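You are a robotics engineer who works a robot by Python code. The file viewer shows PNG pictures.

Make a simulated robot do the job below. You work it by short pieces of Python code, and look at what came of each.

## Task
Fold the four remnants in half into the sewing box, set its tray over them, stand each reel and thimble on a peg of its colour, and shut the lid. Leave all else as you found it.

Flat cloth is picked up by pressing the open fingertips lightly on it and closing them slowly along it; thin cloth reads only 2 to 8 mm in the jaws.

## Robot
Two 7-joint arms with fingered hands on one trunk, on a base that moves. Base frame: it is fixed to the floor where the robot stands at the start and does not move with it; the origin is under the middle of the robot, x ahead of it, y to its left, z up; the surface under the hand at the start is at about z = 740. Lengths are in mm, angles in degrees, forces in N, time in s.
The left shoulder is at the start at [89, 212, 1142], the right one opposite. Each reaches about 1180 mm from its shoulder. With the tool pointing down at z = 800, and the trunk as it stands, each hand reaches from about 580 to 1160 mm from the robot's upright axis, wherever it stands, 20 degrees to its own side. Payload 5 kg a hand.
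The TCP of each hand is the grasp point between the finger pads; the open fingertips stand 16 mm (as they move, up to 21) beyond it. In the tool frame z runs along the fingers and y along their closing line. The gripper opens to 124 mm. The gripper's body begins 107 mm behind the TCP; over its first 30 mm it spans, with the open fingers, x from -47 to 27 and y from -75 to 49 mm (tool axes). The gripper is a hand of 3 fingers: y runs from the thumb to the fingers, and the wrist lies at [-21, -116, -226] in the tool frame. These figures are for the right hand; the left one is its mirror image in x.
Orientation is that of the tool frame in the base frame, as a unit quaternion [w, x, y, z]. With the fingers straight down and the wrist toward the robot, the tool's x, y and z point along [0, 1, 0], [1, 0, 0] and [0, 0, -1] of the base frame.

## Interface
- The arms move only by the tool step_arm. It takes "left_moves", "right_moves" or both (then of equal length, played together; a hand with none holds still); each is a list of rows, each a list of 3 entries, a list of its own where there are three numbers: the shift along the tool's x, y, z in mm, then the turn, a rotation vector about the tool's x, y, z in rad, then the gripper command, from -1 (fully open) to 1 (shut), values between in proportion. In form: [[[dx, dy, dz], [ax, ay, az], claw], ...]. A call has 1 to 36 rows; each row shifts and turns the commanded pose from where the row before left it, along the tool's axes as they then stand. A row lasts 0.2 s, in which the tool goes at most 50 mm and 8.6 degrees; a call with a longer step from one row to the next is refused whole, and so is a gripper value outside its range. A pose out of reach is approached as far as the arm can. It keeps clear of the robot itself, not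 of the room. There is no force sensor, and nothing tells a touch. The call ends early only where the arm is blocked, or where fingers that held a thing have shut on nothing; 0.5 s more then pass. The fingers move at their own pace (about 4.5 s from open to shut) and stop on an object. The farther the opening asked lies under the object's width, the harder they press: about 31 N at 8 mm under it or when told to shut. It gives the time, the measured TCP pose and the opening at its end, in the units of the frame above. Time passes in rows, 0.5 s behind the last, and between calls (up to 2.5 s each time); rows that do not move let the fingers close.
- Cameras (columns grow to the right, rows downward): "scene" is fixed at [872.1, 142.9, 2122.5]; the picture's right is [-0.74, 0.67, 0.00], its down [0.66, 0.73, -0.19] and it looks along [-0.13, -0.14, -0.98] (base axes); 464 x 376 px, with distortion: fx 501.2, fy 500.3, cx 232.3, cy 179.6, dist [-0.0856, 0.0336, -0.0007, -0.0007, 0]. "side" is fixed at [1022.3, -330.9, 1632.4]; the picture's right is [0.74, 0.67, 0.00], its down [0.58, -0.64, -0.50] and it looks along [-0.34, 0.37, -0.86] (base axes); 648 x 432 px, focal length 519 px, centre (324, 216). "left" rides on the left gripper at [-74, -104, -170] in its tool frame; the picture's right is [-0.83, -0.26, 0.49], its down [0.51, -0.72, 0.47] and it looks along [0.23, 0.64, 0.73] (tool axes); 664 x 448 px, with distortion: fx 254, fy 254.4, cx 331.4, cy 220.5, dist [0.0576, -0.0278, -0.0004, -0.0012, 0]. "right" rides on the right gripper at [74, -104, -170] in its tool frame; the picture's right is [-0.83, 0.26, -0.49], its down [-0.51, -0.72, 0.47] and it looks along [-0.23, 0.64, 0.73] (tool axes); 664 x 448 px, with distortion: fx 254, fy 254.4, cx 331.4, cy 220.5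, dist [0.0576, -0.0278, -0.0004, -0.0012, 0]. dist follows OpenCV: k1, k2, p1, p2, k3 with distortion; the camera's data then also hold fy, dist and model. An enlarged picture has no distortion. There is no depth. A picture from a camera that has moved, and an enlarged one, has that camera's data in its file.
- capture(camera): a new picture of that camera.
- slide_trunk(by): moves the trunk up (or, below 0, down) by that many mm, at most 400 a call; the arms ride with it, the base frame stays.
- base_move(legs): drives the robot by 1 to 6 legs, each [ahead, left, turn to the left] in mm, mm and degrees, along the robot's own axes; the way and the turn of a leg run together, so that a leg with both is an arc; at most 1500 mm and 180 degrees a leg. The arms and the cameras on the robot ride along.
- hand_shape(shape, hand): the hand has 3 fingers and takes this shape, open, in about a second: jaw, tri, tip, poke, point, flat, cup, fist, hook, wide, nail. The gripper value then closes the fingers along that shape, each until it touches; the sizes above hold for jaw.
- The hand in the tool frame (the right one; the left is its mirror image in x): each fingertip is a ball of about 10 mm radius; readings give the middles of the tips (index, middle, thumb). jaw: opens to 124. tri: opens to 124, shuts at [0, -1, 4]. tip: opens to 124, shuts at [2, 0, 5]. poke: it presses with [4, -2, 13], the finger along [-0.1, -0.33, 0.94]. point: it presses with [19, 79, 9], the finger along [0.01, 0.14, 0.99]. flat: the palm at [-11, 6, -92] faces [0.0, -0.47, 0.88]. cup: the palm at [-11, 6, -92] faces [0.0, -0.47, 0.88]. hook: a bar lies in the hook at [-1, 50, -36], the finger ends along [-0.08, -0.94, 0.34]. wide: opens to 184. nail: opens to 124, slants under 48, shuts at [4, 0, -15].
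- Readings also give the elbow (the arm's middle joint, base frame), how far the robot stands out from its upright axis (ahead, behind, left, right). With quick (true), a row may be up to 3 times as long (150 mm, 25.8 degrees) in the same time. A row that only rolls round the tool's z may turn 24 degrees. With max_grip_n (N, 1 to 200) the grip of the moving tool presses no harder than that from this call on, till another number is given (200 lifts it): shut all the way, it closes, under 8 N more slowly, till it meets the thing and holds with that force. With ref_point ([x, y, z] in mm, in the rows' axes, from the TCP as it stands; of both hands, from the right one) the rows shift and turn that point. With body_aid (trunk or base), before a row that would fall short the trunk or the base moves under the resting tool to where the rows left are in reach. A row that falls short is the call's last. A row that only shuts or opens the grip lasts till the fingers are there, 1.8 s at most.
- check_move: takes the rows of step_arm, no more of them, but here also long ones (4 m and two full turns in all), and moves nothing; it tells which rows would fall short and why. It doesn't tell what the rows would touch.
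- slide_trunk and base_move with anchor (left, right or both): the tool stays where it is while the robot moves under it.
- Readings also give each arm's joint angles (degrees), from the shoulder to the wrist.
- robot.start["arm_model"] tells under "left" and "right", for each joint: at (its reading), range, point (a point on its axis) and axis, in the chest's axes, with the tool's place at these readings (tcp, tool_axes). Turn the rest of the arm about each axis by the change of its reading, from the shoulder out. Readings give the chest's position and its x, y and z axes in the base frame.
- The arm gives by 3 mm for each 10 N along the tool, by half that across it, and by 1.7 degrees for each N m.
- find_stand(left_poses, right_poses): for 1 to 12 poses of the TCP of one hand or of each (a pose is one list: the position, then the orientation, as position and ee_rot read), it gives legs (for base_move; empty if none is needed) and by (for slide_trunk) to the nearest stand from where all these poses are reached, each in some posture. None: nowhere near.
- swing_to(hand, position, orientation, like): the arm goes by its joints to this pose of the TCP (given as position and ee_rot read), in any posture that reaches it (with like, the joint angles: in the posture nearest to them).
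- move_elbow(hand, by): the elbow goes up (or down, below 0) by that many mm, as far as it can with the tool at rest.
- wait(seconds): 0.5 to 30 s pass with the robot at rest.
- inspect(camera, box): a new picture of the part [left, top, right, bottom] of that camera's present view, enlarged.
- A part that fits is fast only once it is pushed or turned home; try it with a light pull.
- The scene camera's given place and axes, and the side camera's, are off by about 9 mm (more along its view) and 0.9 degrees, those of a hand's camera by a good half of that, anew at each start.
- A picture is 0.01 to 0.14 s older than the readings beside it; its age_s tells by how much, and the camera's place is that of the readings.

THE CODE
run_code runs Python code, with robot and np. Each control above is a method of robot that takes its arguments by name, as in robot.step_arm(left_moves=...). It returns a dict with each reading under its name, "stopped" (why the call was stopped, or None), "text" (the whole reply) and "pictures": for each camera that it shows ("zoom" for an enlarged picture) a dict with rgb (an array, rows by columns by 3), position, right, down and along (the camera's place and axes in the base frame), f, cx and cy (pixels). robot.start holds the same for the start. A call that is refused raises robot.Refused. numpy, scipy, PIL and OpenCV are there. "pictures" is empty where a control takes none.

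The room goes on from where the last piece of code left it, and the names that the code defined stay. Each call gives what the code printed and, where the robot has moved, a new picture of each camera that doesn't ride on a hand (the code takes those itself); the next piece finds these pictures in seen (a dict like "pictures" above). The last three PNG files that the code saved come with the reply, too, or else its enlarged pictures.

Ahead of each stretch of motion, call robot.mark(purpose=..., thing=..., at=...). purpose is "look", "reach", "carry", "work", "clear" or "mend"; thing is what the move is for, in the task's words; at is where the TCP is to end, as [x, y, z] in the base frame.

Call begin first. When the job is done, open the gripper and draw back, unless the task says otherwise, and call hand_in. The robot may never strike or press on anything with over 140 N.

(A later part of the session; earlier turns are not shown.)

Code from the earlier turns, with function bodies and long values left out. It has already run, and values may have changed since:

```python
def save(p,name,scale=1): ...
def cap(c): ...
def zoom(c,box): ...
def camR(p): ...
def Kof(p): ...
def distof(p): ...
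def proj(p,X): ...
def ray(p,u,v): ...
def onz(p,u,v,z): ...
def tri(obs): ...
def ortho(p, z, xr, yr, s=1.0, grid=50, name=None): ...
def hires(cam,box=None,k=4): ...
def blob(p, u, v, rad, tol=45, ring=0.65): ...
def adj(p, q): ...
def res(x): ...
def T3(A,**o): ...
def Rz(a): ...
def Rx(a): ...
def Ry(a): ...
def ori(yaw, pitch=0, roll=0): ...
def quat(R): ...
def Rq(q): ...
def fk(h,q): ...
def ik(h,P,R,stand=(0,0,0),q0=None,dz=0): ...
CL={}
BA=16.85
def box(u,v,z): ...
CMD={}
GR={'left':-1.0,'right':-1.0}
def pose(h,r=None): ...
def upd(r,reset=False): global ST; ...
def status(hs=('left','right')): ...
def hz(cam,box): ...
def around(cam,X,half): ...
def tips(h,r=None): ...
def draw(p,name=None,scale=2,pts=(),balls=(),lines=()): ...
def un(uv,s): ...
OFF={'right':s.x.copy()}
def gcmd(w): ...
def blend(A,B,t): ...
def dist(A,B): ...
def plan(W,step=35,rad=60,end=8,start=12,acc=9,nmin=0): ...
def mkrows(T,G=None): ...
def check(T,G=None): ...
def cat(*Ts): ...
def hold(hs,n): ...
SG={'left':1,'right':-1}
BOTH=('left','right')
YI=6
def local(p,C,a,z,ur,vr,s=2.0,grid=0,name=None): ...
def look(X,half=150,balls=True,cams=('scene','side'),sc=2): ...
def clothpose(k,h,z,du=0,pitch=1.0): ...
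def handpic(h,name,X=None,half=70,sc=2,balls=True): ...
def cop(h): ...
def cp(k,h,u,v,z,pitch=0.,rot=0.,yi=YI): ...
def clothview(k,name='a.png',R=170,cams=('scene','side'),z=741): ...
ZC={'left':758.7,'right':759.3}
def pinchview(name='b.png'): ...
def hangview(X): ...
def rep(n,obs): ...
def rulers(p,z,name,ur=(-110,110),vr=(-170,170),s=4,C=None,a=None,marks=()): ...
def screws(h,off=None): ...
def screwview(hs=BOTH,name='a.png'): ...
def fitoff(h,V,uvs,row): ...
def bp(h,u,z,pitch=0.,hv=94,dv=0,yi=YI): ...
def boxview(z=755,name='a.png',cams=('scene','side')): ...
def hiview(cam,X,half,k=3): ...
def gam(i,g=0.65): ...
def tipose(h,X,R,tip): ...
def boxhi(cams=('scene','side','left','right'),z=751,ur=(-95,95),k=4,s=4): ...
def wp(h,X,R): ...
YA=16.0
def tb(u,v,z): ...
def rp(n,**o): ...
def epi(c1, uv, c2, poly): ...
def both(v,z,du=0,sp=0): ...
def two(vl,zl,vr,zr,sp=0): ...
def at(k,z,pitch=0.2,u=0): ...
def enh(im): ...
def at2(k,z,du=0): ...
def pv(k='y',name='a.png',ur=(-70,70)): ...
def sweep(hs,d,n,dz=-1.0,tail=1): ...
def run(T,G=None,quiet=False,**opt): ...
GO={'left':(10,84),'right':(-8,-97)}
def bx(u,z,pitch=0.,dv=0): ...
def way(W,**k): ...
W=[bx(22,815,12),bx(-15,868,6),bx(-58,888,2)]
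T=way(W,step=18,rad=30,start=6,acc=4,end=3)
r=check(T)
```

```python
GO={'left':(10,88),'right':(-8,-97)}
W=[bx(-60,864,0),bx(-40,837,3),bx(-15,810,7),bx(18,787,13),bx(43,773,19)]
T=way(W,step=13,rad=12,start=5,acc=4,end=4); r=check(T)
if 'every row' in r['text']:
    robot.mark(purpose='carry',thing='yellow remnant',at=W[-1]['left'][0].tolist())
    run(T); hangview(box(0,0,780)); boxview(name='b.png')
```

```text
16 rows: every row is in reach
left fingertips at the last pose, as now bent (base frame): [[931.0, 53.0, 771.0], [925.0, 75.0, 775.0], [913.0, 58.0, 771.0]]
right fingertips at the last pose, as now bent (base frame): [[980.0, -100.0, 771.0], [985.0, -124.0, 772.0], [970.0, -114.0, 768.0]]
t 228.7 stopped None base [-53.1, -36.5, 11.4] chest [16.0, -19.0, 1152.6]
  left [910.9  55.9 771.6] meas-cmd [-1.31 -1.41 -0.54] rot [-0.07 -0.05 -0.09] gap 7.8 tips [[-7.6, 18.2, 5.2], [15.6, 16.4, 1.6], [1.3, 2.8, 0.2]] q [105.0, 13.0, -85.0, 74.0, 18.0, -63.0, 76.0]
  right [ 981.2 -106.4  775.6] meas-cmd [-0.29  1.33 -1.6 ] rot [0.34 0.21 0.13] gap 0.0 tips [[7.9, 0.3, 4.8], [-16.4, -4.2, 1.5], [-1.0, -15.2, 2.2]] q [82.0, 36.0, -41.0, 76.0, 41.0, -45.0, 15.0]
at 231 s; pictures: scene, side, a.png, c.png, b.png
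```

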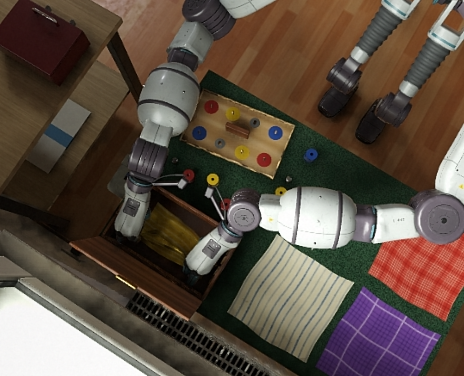

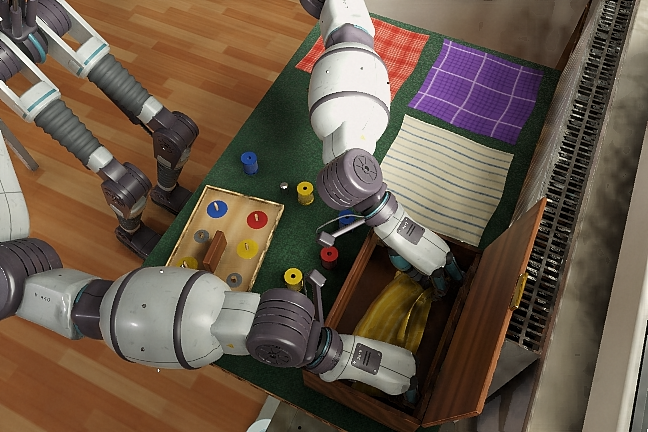

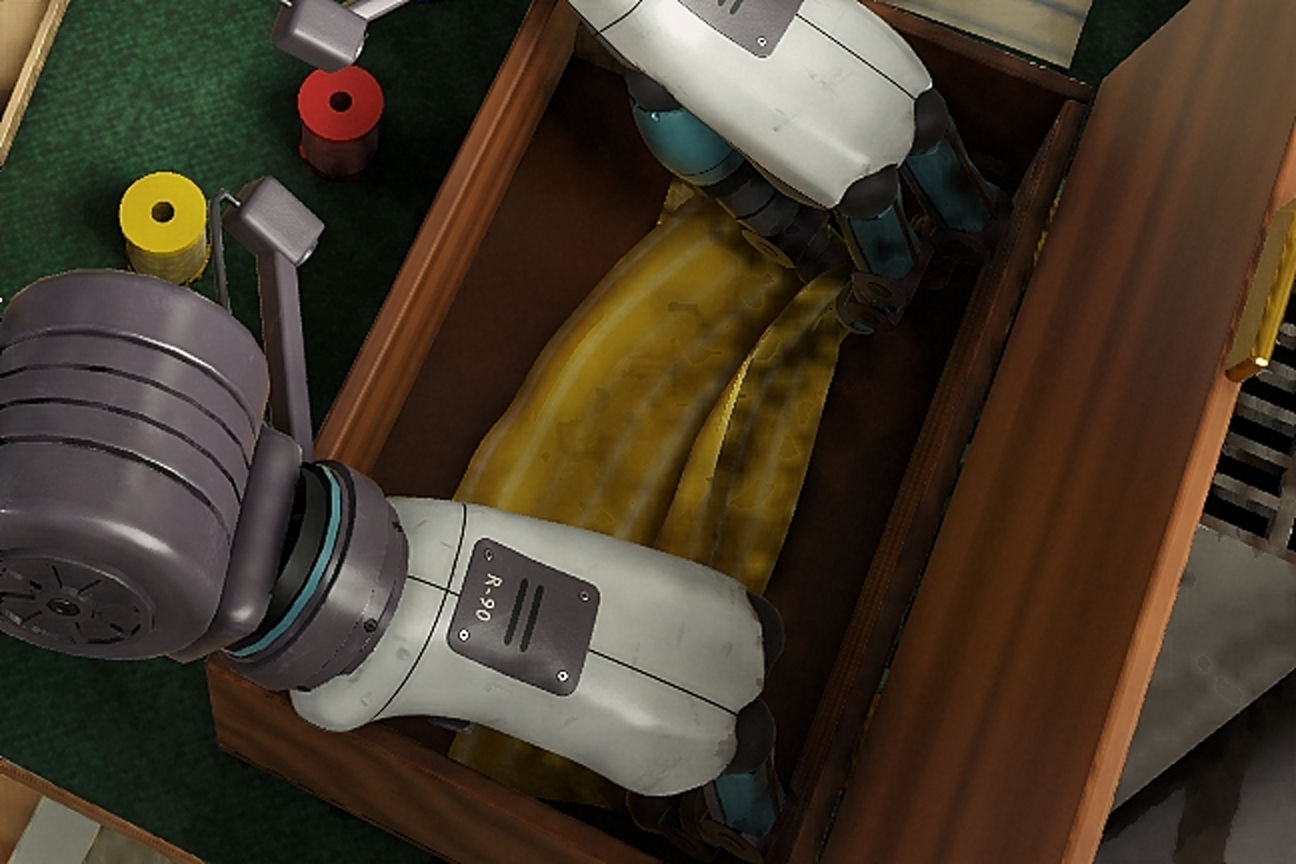

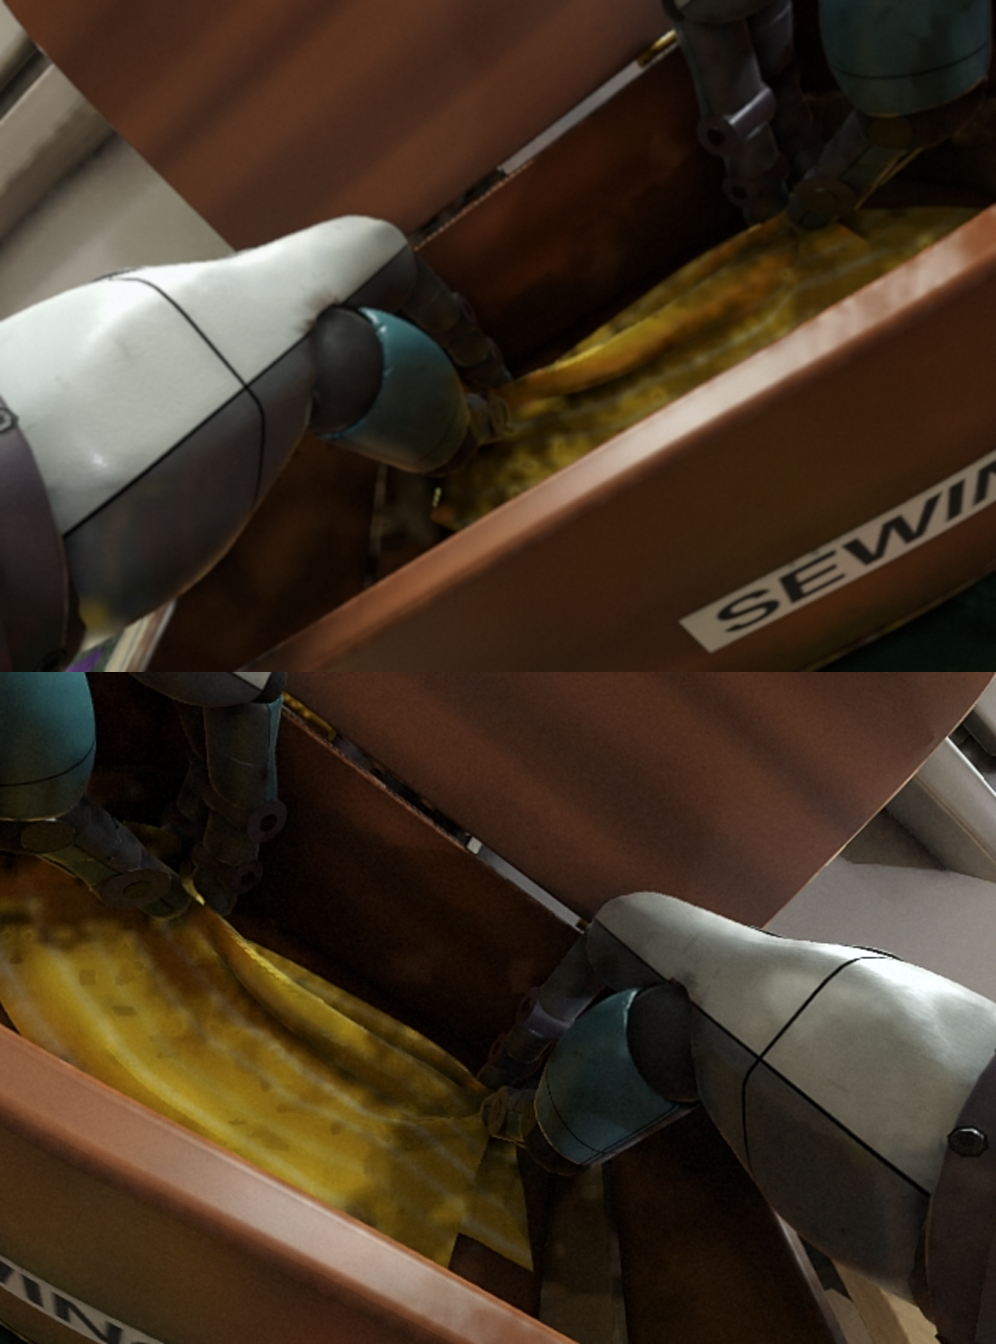

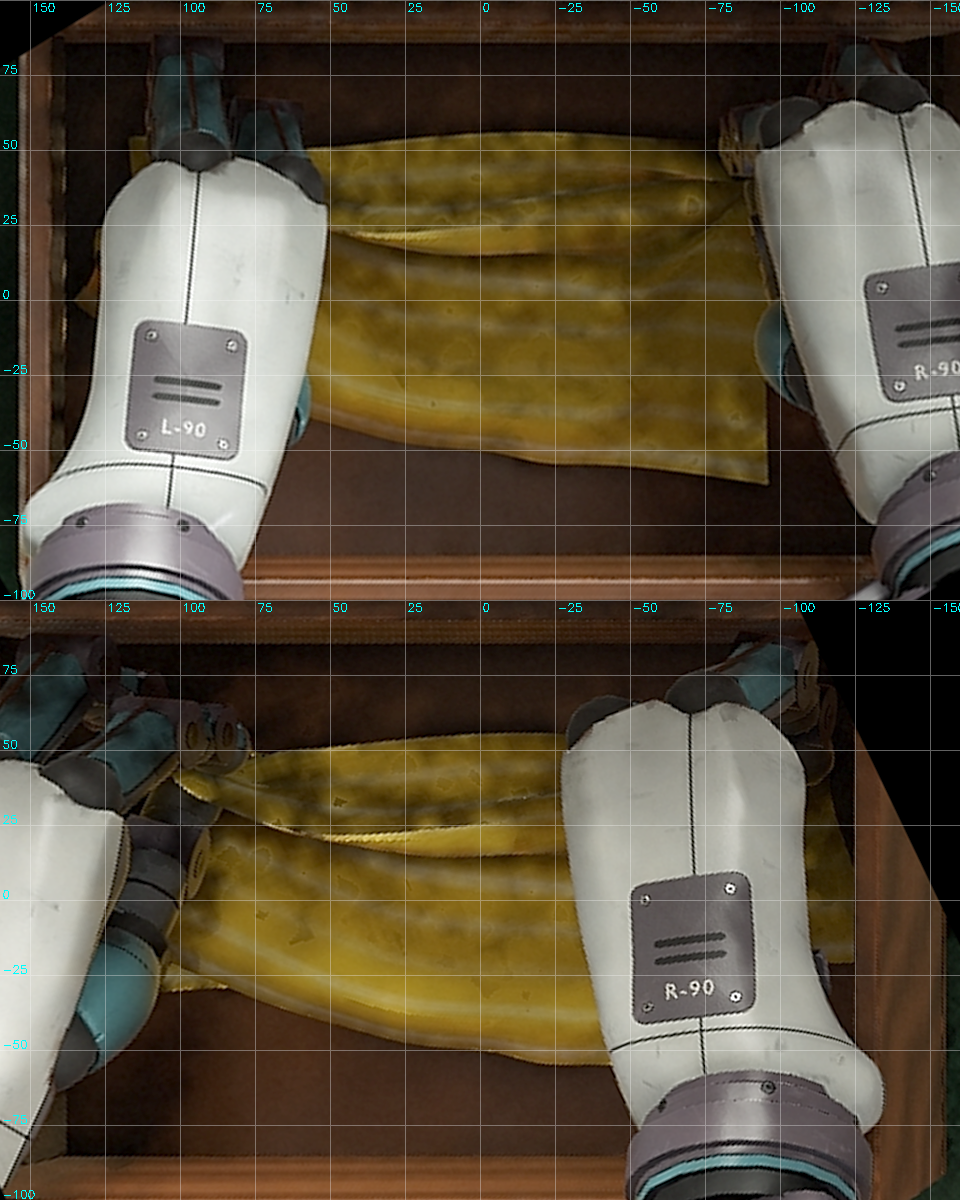

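```python
def tx(u,z,pitch=0.,dv=0,fr=None):
    o={}; C,A=fr or (tb(0,0,0),YA)
    for h in BOTH:
        R=ori(A-SG[h]*YI,pitch); X=C+Rz(A)@[u,GO[h][1]+dv,0]; X[2]=z; o[h]=(X-OFF[h]-R[:,1]*GO[h][0],R)
    return o
W=[bx(15,825,12),bx(-20,900,6),bx(-60,985,3),bx(-200,975,2,dv=120),tx(10,925,2,dv=-15),tx(-15,865,1,dv=-8),tx(10,830,1,dv=-8),tx(92,768,2,dv=-8)]
T=way(W,step=30,rad=[30,40,50,70,40,15,15],start=6,acc=4,end=4); r=check(T)
```

```text
Traceback (most recent call last):
  File "code95", line 7, in <module>
    T=way(W,step=30,rad=[30,40,50,70,40,15,15],start=6,acc=4,end=4); r=check(T)
                                                                       ~~~~~^^^
  File "code13", line 40, in check
    kw=mkrows(T,G); r=robot.check_move(**kw); print(len(list(kw.values())[0]),'rows:',r['text']); return r
                      ~~~~~~~~~~~~~~~~^^^^^^
Refused: the rows must be a list of 1 to 36 entries
at 231 s; pictures: none, as the robot has not moved
```

```python
def check(T,G=None):
    n=len(list(T.values())[0]); idx=np.unique(np.linspace(0,n-1,min(n,36)).round().astype(int))
    kw=mkrows({h:[T[h][i] for i in idx] for h in T},None); r=robot.check_move(**kw); print(n,'rows:',r['text'].split('left fingertips')[0].split('right fingertips')[0]); return r
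def ok(r): return 'every row' in r['text']
r=check(T)
if ok(r):
    robot.mark(purpose='mend',thing='yellow remnant: even out the fold',at=W[-1]['left'][0].tolist())
    run(T); CL['y']=(tb(40,0,741),YA); hangview(tb(40,0,760)); clothview('y',R=150)
```

```text
37 rows: every row is in reach

t 241.4 stopped None base [-53.1, -36.5, 11.4] chest [17.0, -18.7, 1153.1]
  left [554.8 303.9 769. ] meas-cmd [-0.14 -0.32 -1.05] rot [-0.14  0.6  -0.1 ] gap 7.8 tips [[-6.8, 17.9, 6.0], [15.6, 16.4, 1.6], [1.3, 2.8, 0.2]] q [95.0, 62.0, -78.0, 127.0, 36.0, -71.0, 70.0]
  right [622.1 139.7 769.2] meas-cmd [-0.49  1.28 -0.68] rot [0.13 0.29 0.02] gap 0.0 tips [[8.1, 0.9, 3.9], [-15.6, -3.8, 2.6], [-1.3, -13.8, 2.3]] q [84.0, 28.0, -64.0, 116.0, 26.0, -88.0, 59.0]
at 243 s; pictures: scene, side, b.png, c.png, a.png
```

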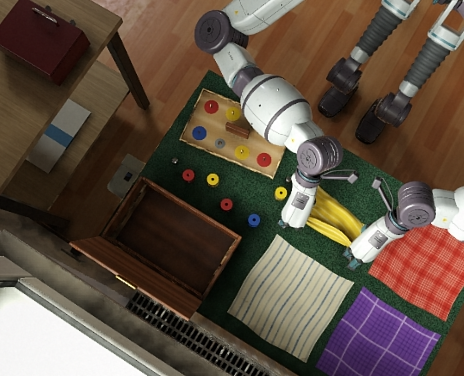

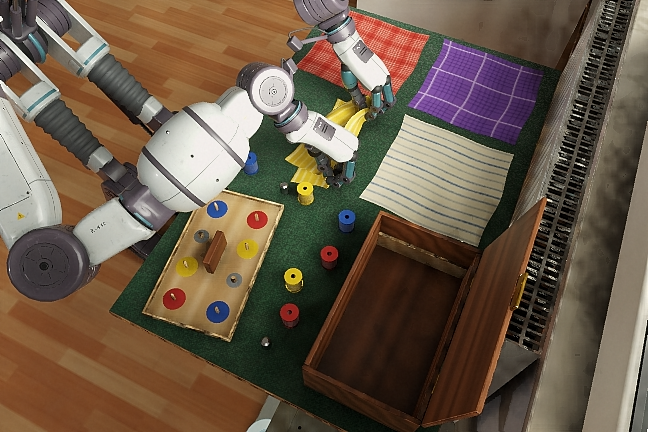

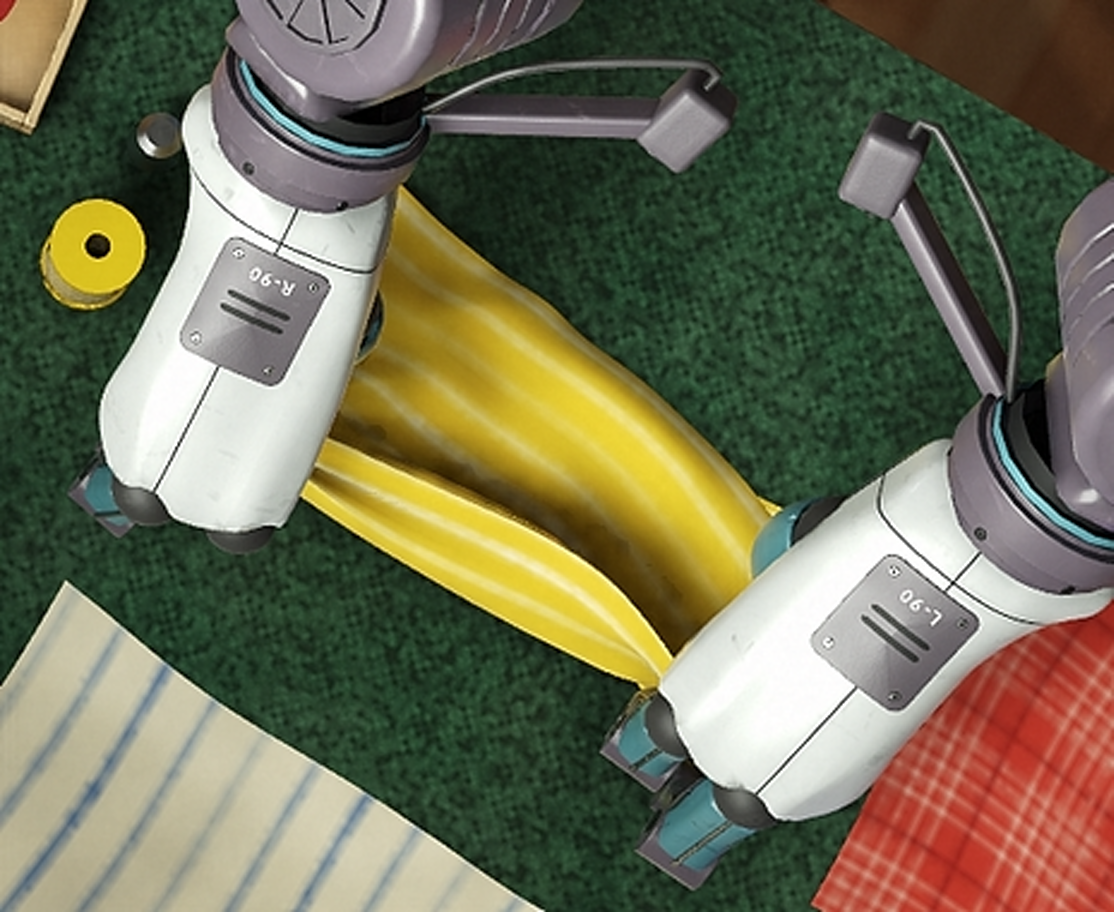

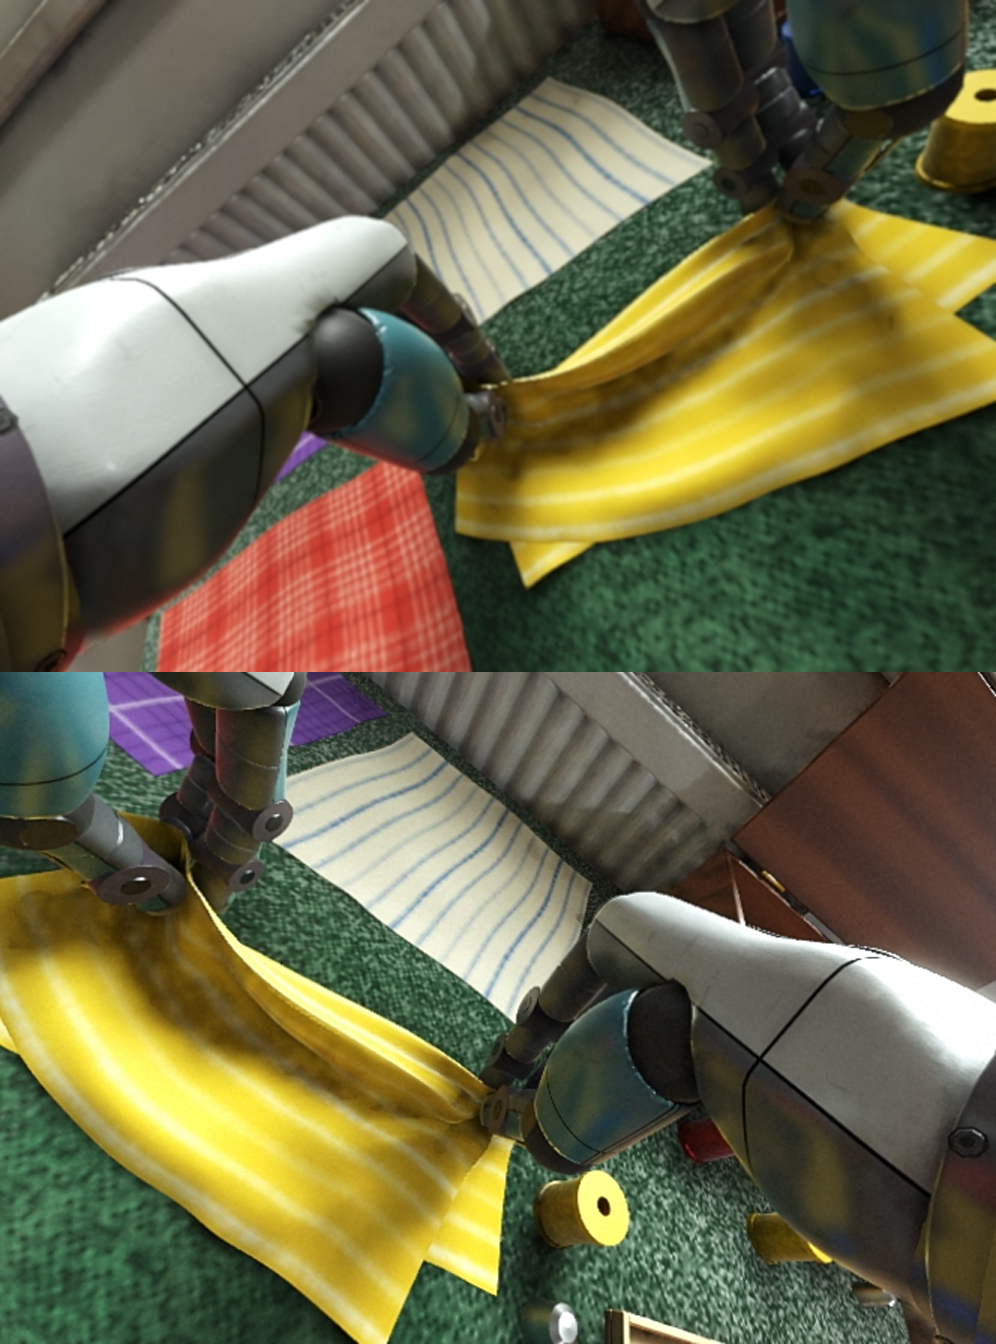

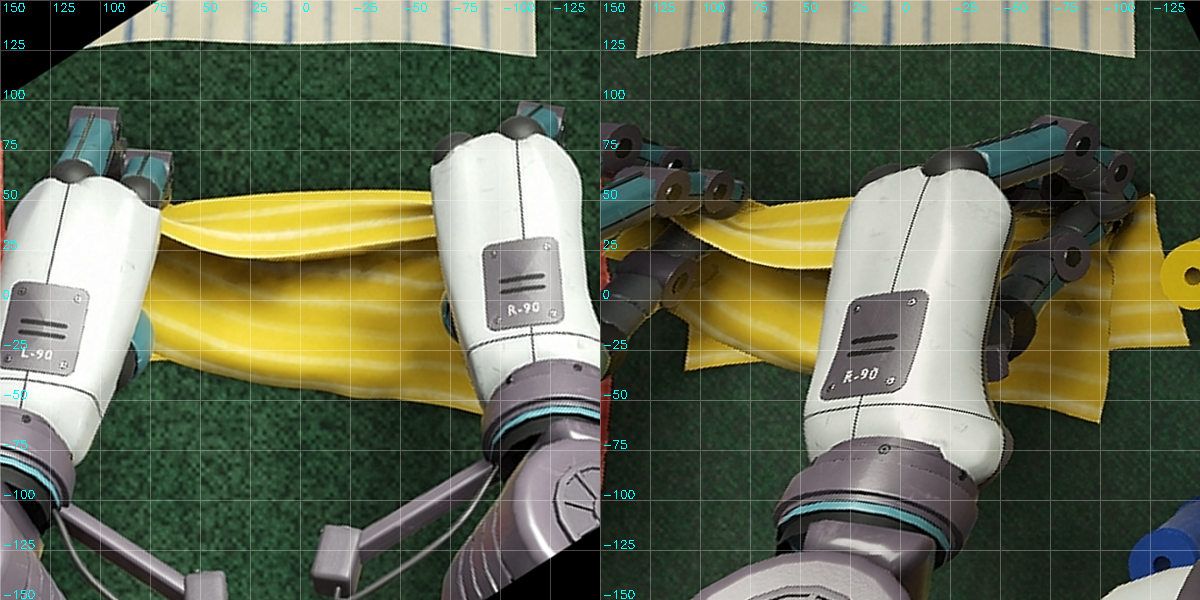

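```python
P,R=CMD['right']
robot.mark(purpose='mend',thing='yellow remnant: grip the right end anew',at=cp('y','right',25,-75,800)[0].tolist())
run({'right':[(P,R)]},gcmd(18),quiet=True)
T=plan({'right':[(P+[0,0,30],R),cp('y','right',28,-80,812,0.4)]},step=9,start=6,acc=4,end=4,rad=15)
run(T,[gcmd(18)]*2+[gcmd(46)])
c,a=CL['y']; hangview(tb(40,0,760)); clothview('y',R=150); draw(around('left',c+Rz(a)@[20,-50,10],90),'b.png',2)
```

```text
t 247.0 stopped None base [-53.1, -36.5, 11.4] chest [16.5, -18.8, 1153.7]
  right [586.6 153.3 810.9] meas-cmd [ 1.38  0.46 -1.1 ] rot [ 0.1  -0.08  0.02] gap 43.9 tips [[8.9, 32.2, 4.5], [-15.7, 32.8, 5.2], [-0.6, -33.9, 3.6]] q [86.0, 26.0, -63.0, 120.0, 28.0, -96.0, 61.0]
at 249 s; pictures: scene, side, c.png, a.png, b.png
```

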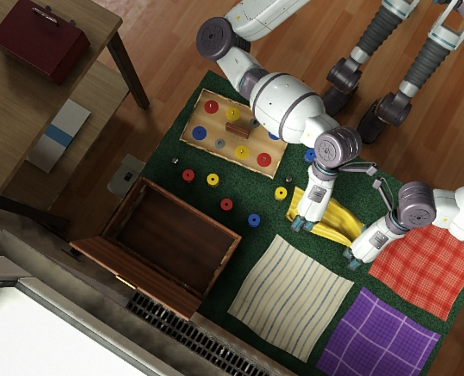

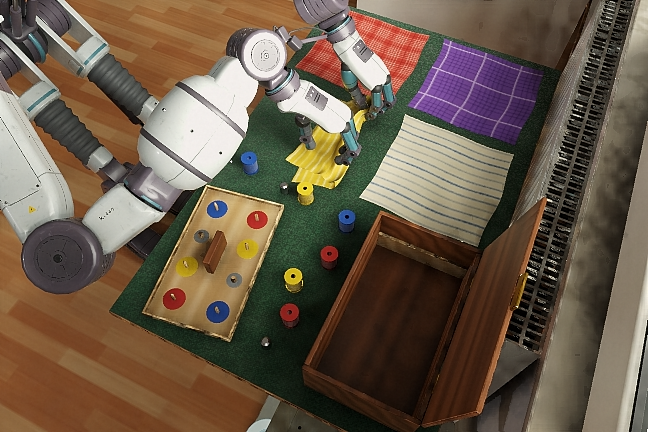

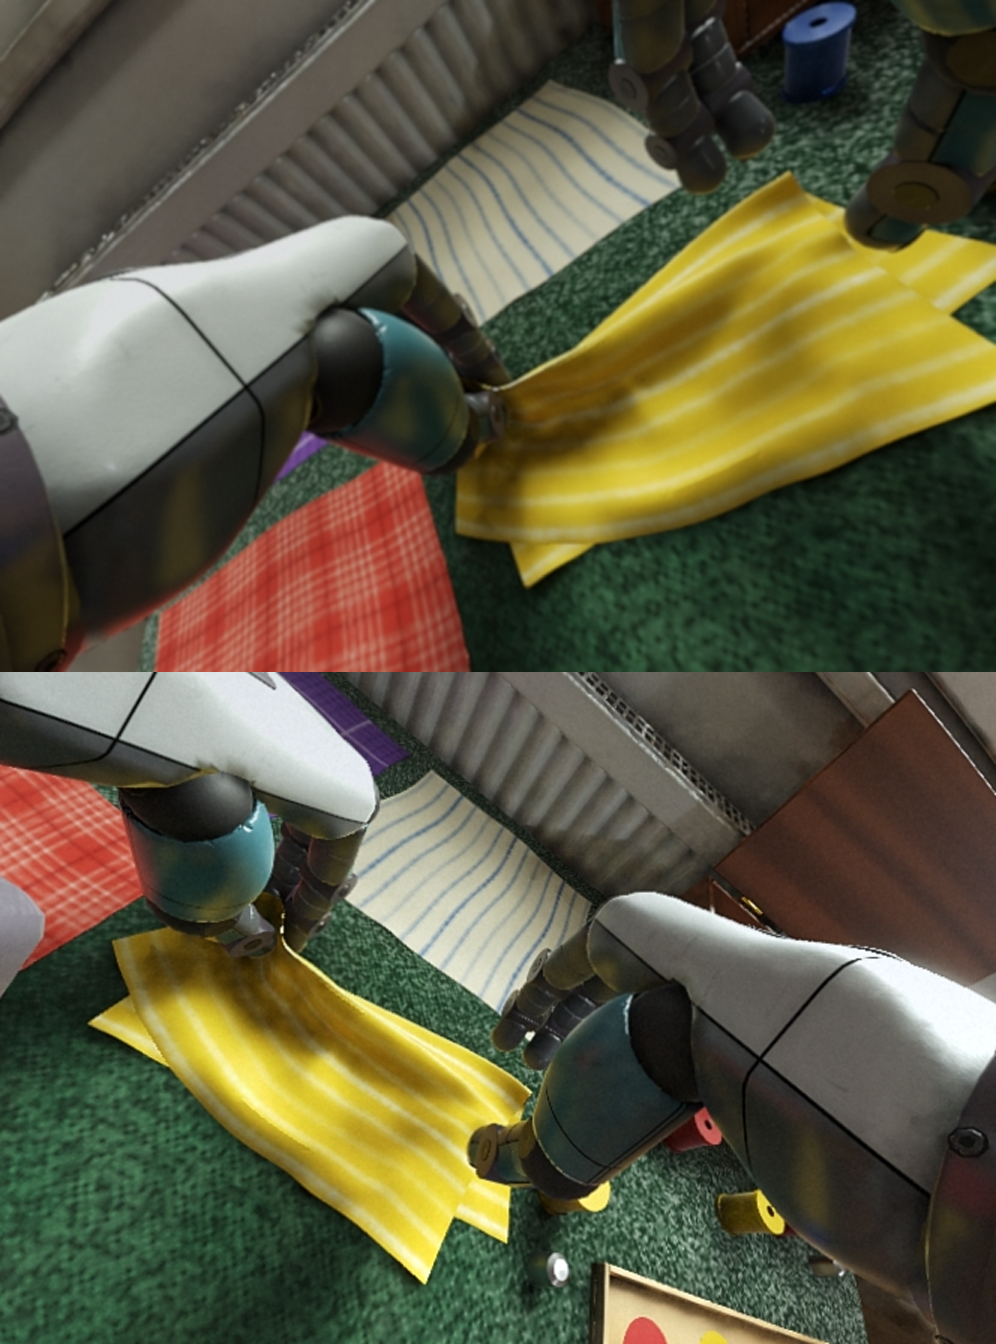

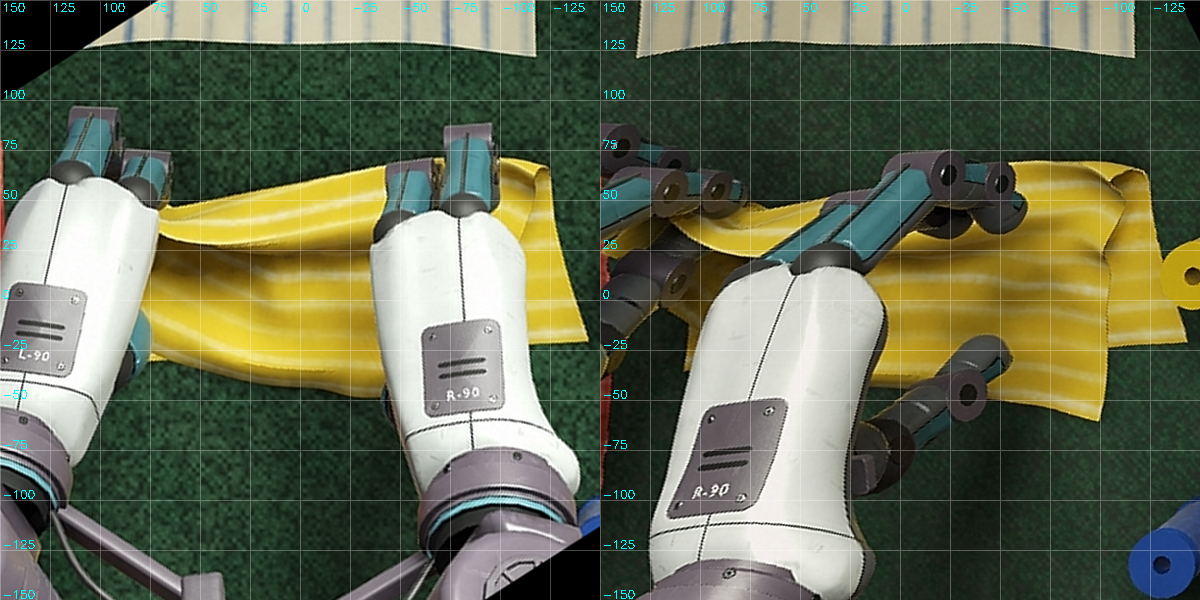

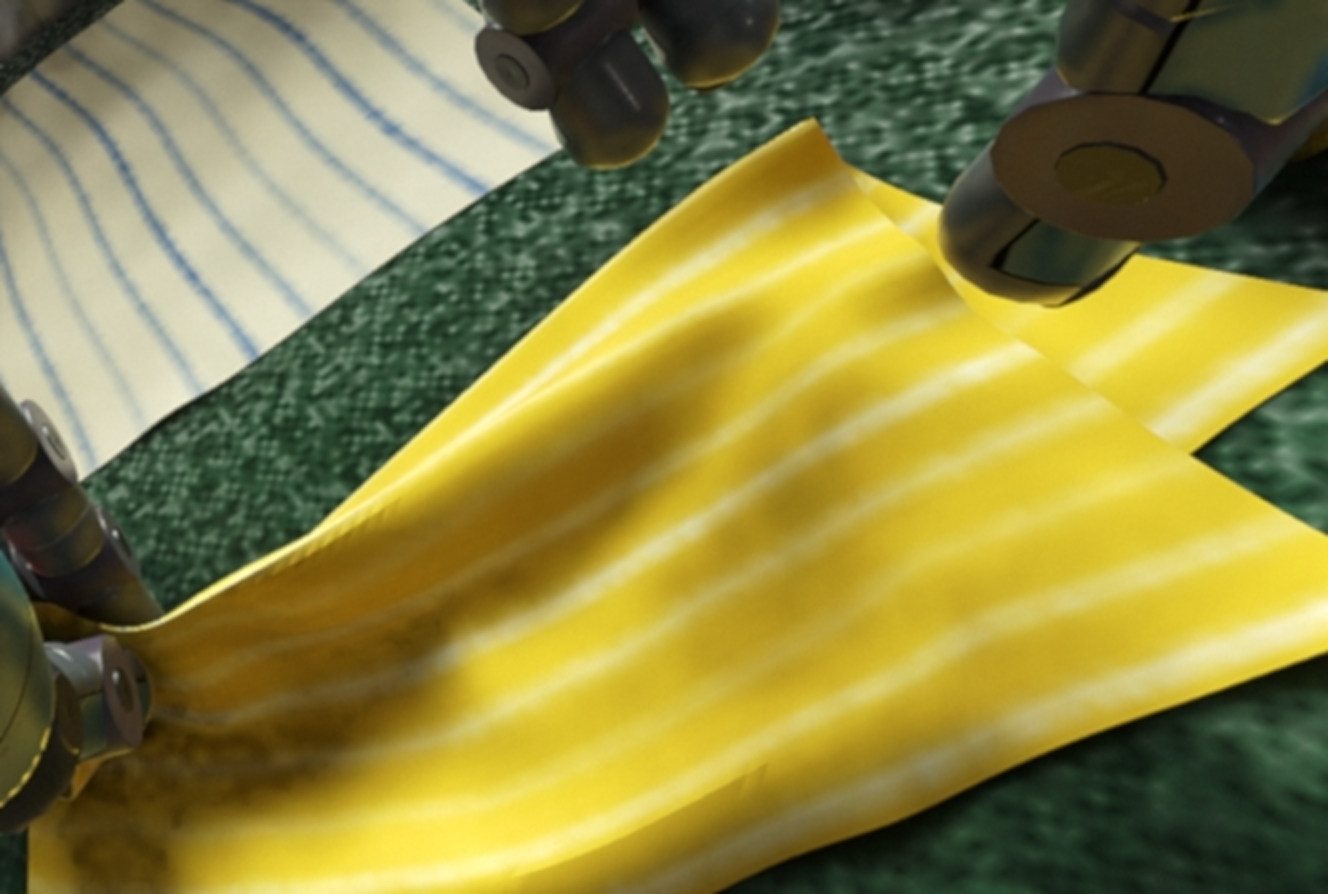

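```python
h='right'
T=plan({h:[cp('y',h,31,-78,ZC[h]+14,0.5),cp('y',h,31,-78,ZC[h]-1.2,0.5)]},step=10,rad=8,start=6,end=2,acc=3)
run(T,gcmd(50)); cop(h)
print(np.round((tips(h)+OFF[h]-c)@Rz(a),1).tolist()); draw(around('left',c+Rz(a)@[25,-70,10],70),'b.png',2); draw(around('side',c+Rz(a)@[25,-70,10],70),'a.png',2)
```

```text
t 253.9 stopped None base [-53.1, -36.5, 11.4] chest [16.3, -19.1, 1152.9]
  right [588.1 156.  760.2] meas-cmd [0.55 0.41 2.1 ] rot [0.22 0.05 0.02] gap 48.9 tips [[9.4, 34.0, 4.5], [-15.7, 32.8, 4.7], [-0.5, -36.7, 4.1]] q [83.0, 26.0, -66.0, 117.0, 25.0, -91.0, 61.0]
right F~ 7.0 turn in tool axes [-0.04  0.23 -0.01] centre of pressure y~ 3
[[64.5, -64.8, 13.5], [65.9, -89.9, 13.1], [-4.8, -82.1, 13.2]]
at 255 s; pictures: scene, side, b.png, a.png
```

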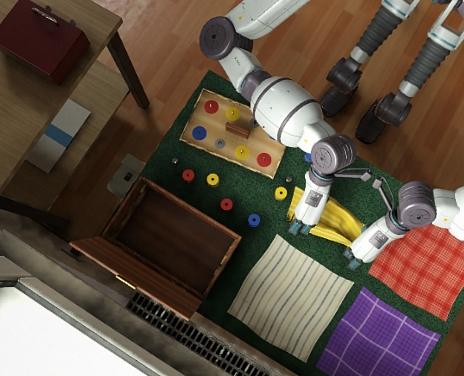

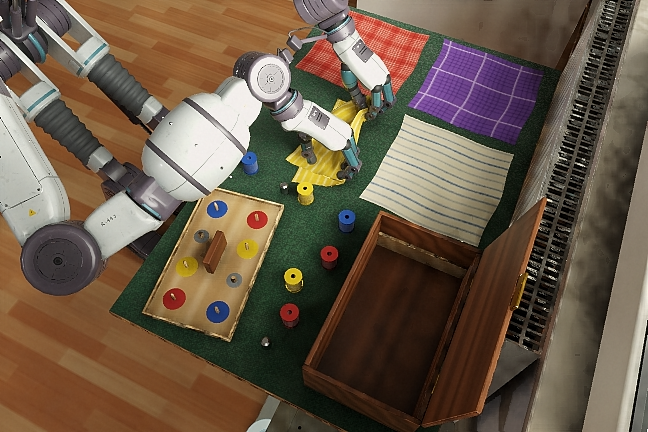

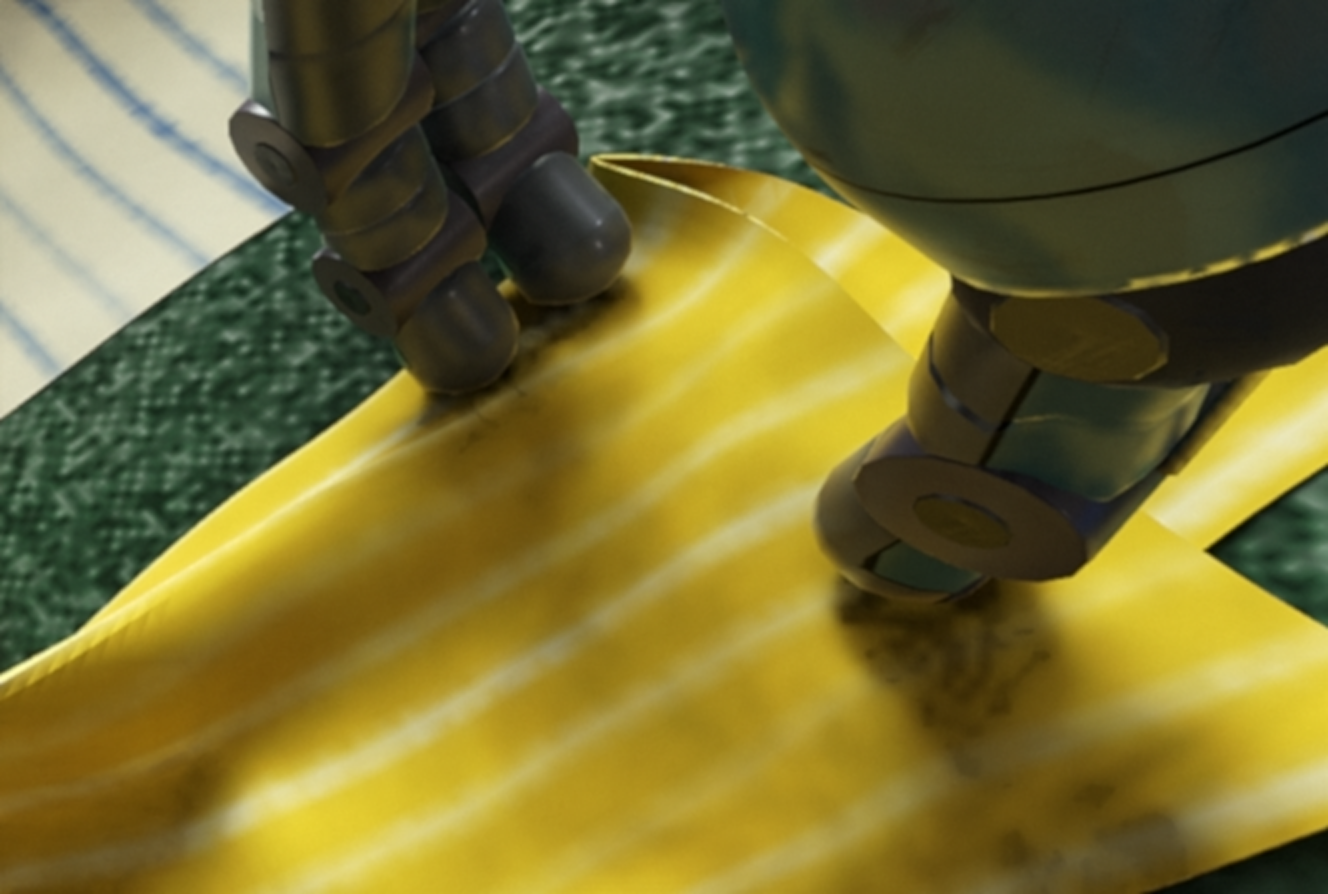

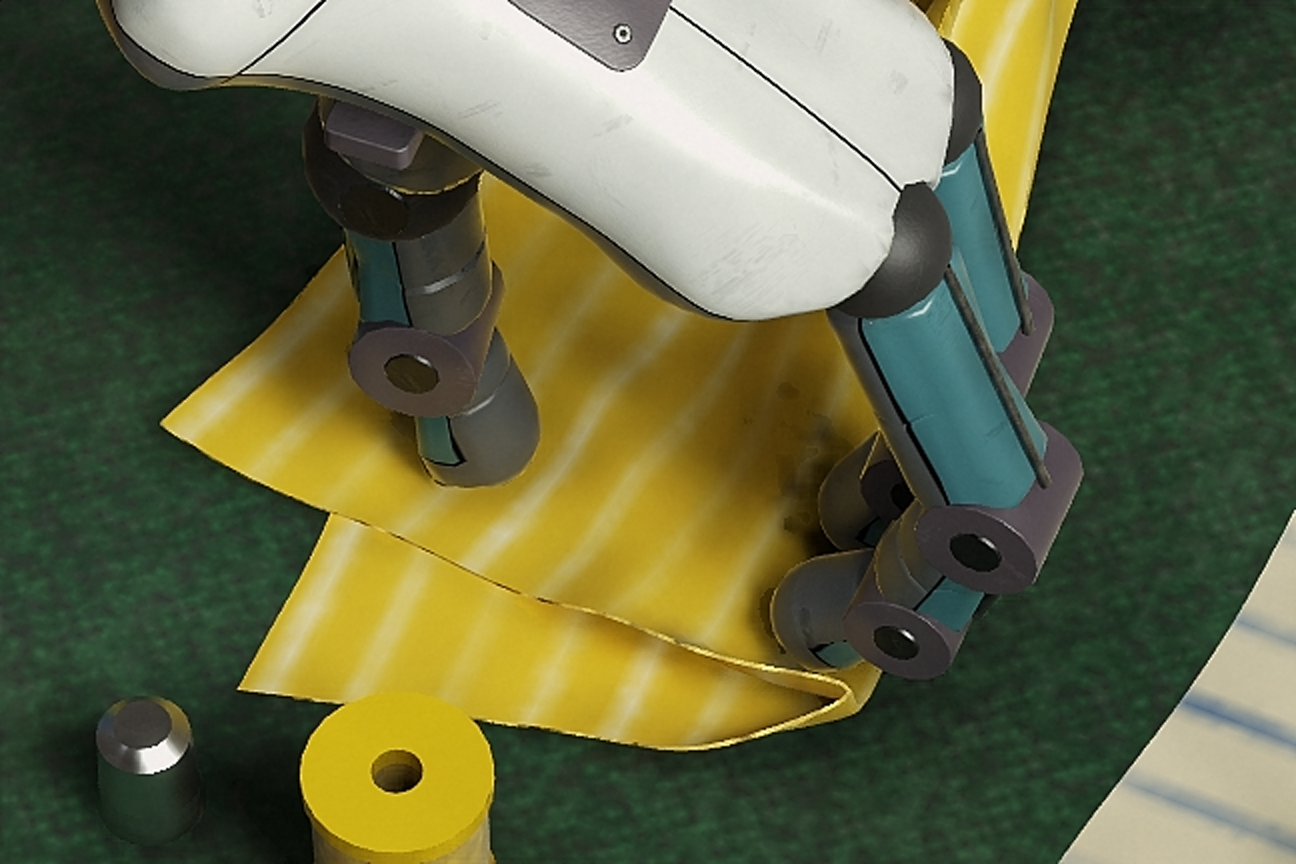

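```python
robot.mark(purpose='work',thing='yellow remnant: pinch the middle line',at=cp('y','right',55,-76,758)[0].tolist())
run(sweep(['right'],-24,9,dz=0.0),1); cop('right')
print(np.round((tips('right')+OFF['right']-c)@Rz(a),1).tolist()); draw(around('left',c+Rz(a)@[35,-70,10],70),'b.png',2); draw(around('side',c+Rz(a)@[35,-70,10],70),'a.png',2)
```

```text
t 257.1 stopped None base [-53.1, -36.5, 11.4] chest [16.6, -18.9, 1152.8]
  right [611.  164.9 758.6] meas-cmd [1.2  0.32 0.5 ] rot [ 0.16 -0.05  0.02] gap 6.8 tips [[8.2, -2.7, 2.9], [-14.2, 2.0, 3.5], [0.1, -20.8, 1.4]] q [84.0, 25.0, -65.0, 114.0, 25.0, -89.0, 60.0]
right F~ 1.7 turn in tool axes [-0.1   0.13 -0.02] centre of pressure y~ 36
[[52.6, -67.6, 13.1], [59.6, -89.4, 12.5], [35.4, -77.6, 14.4]]
at 258 s; pictures: scene, side, b.png, a.png
```

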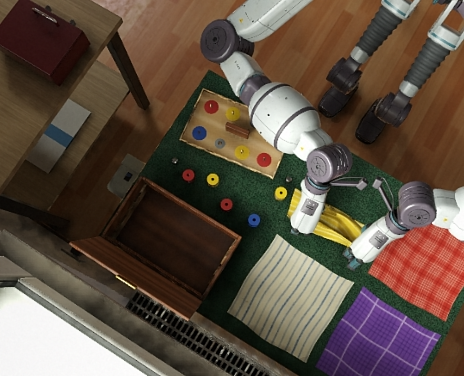

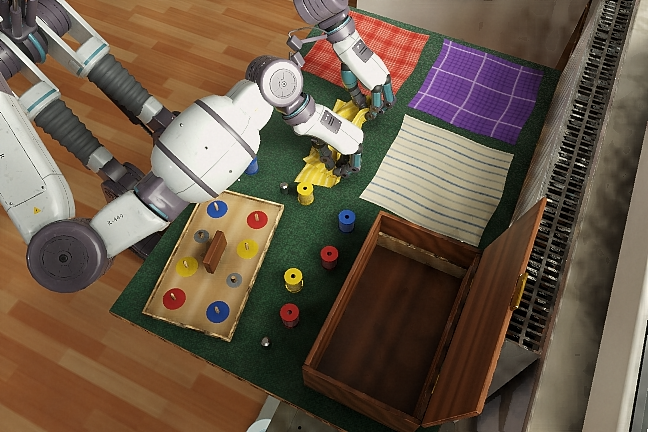

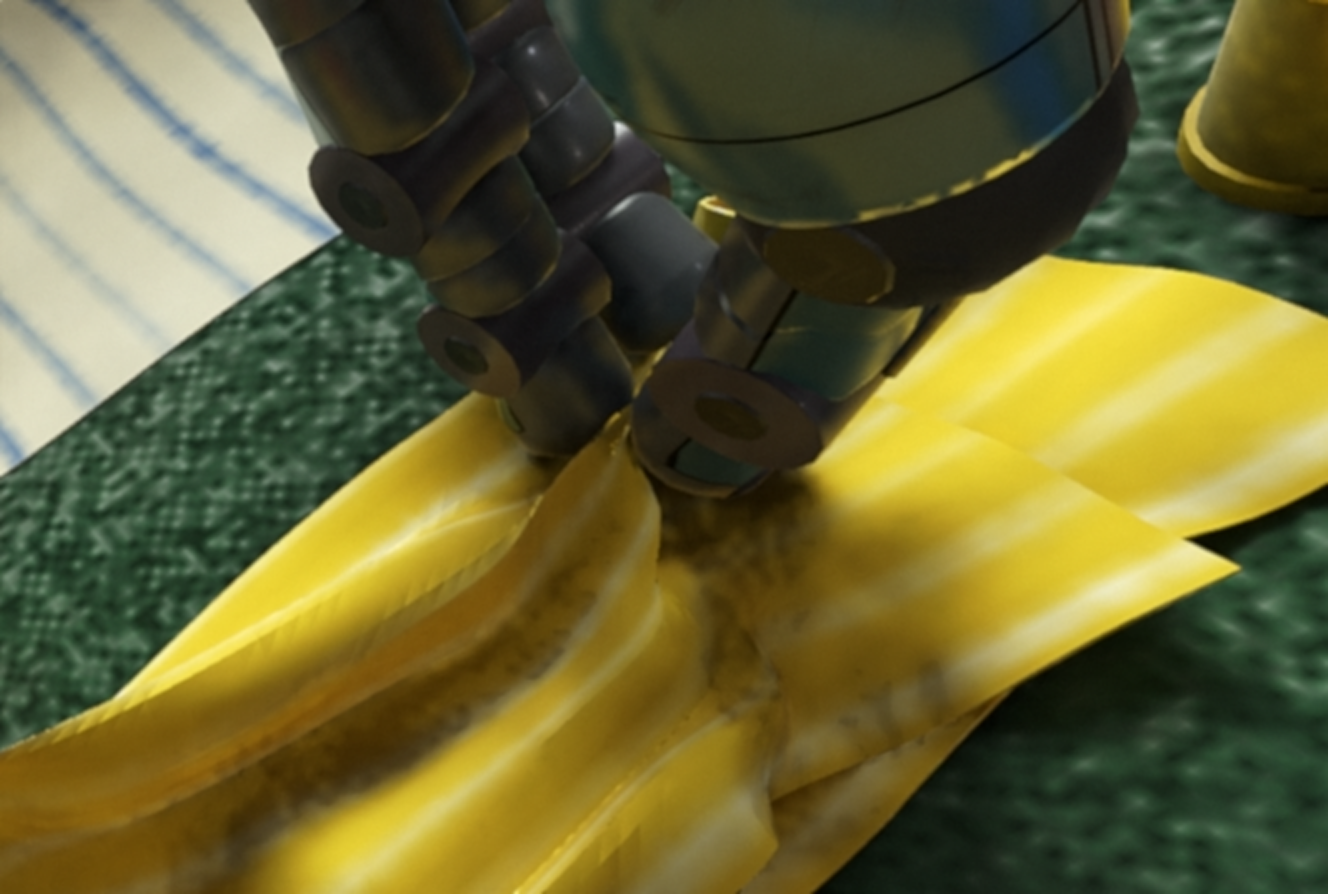

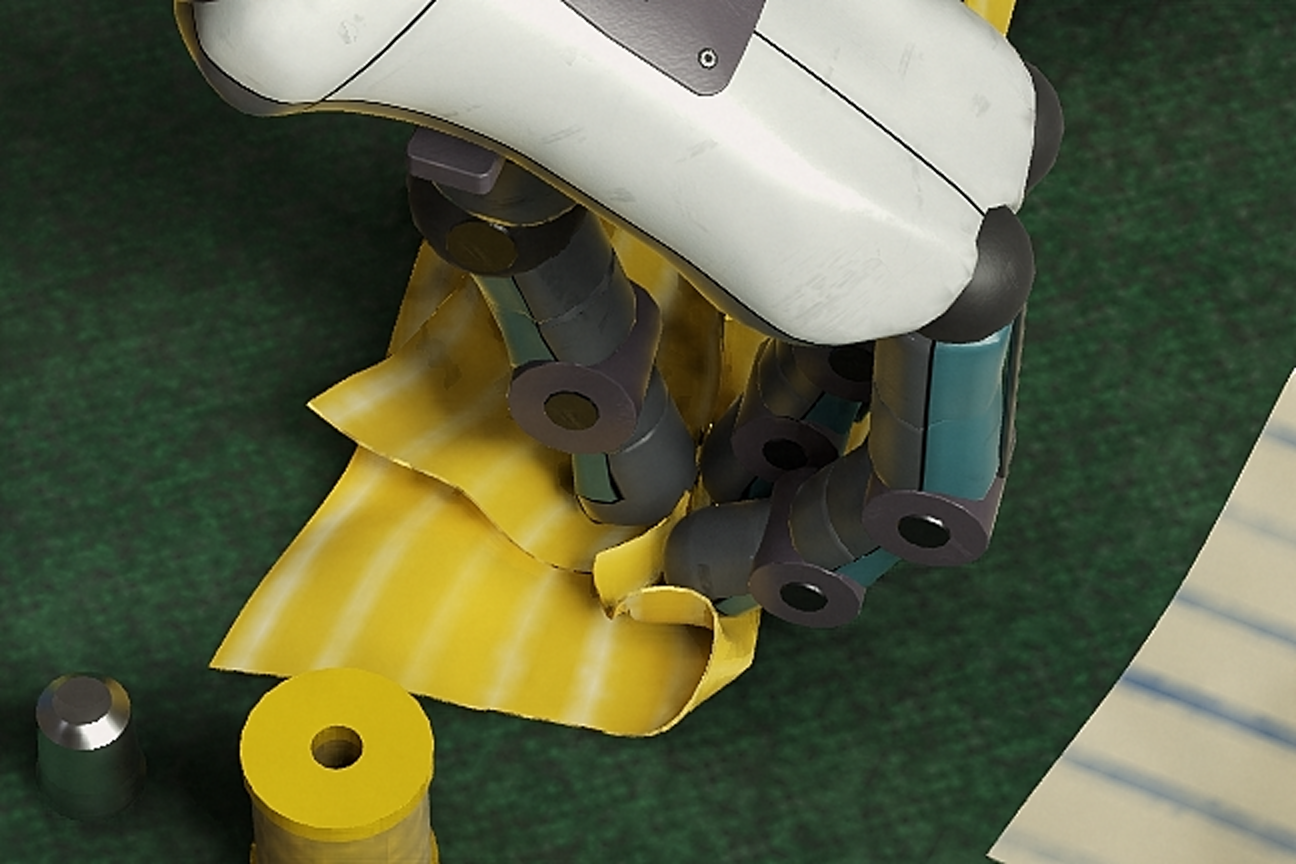

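```python
GO={'left':(10,88),'right':(-10,-76)}
W=[tx(88,790,1,dv=-6),tx(85,915,1,dv=-8)]
T=way(W,step=18,rad=15,start=3,acc=2.2,end=5); r=check(T)
if ok(r):
    robot.mark(purpose='carry',thing='yellow remnant',at=W[-1]['left'][0].tolist())
    run(T); X=tb(85,0,850); hangview(X); draw(around('left',X+Rz(YA)@[0,-40,10],120),'a.png',2); draw(around('right',X+Rz(YA)@[0,40,10],120),'c.png',2)
```

```text
17 rows: every row is in reach

t 264.1 stopped None base [-53.1, -36.5, 11.4] chest [16.7, -18.7, 1154.0]
  left [548.5 302.9 916.9] meas-cmd [ 0.29  0.61 -0.33] rot [-0.28  0.32 -0.1 ] gap 7.8 tips [[-6.8, 17.9, 6.0], [16.3, 18.1, 1.3], [1.3, 2.8, 0.2]] q [107.0, 63.0, -72.0, 130.0, 53.0, -81.0, 65.0]
  right [613.5 158.  916.6] meas-cmd [ 1.57  0.57 -0.17] rot [0.07 0.35 0.02] gap 0.0 tips [[8.4, -0.7, 3.6], [-12.0, -0.1, 3.6], [0.5, -18.9, 2.5]] q [94.0, 23.0, -57.0, 118.0, 36.0, -102.0, 58.0]
at 264 s; pictures: scene, side, b.png, a.png, c.png
```

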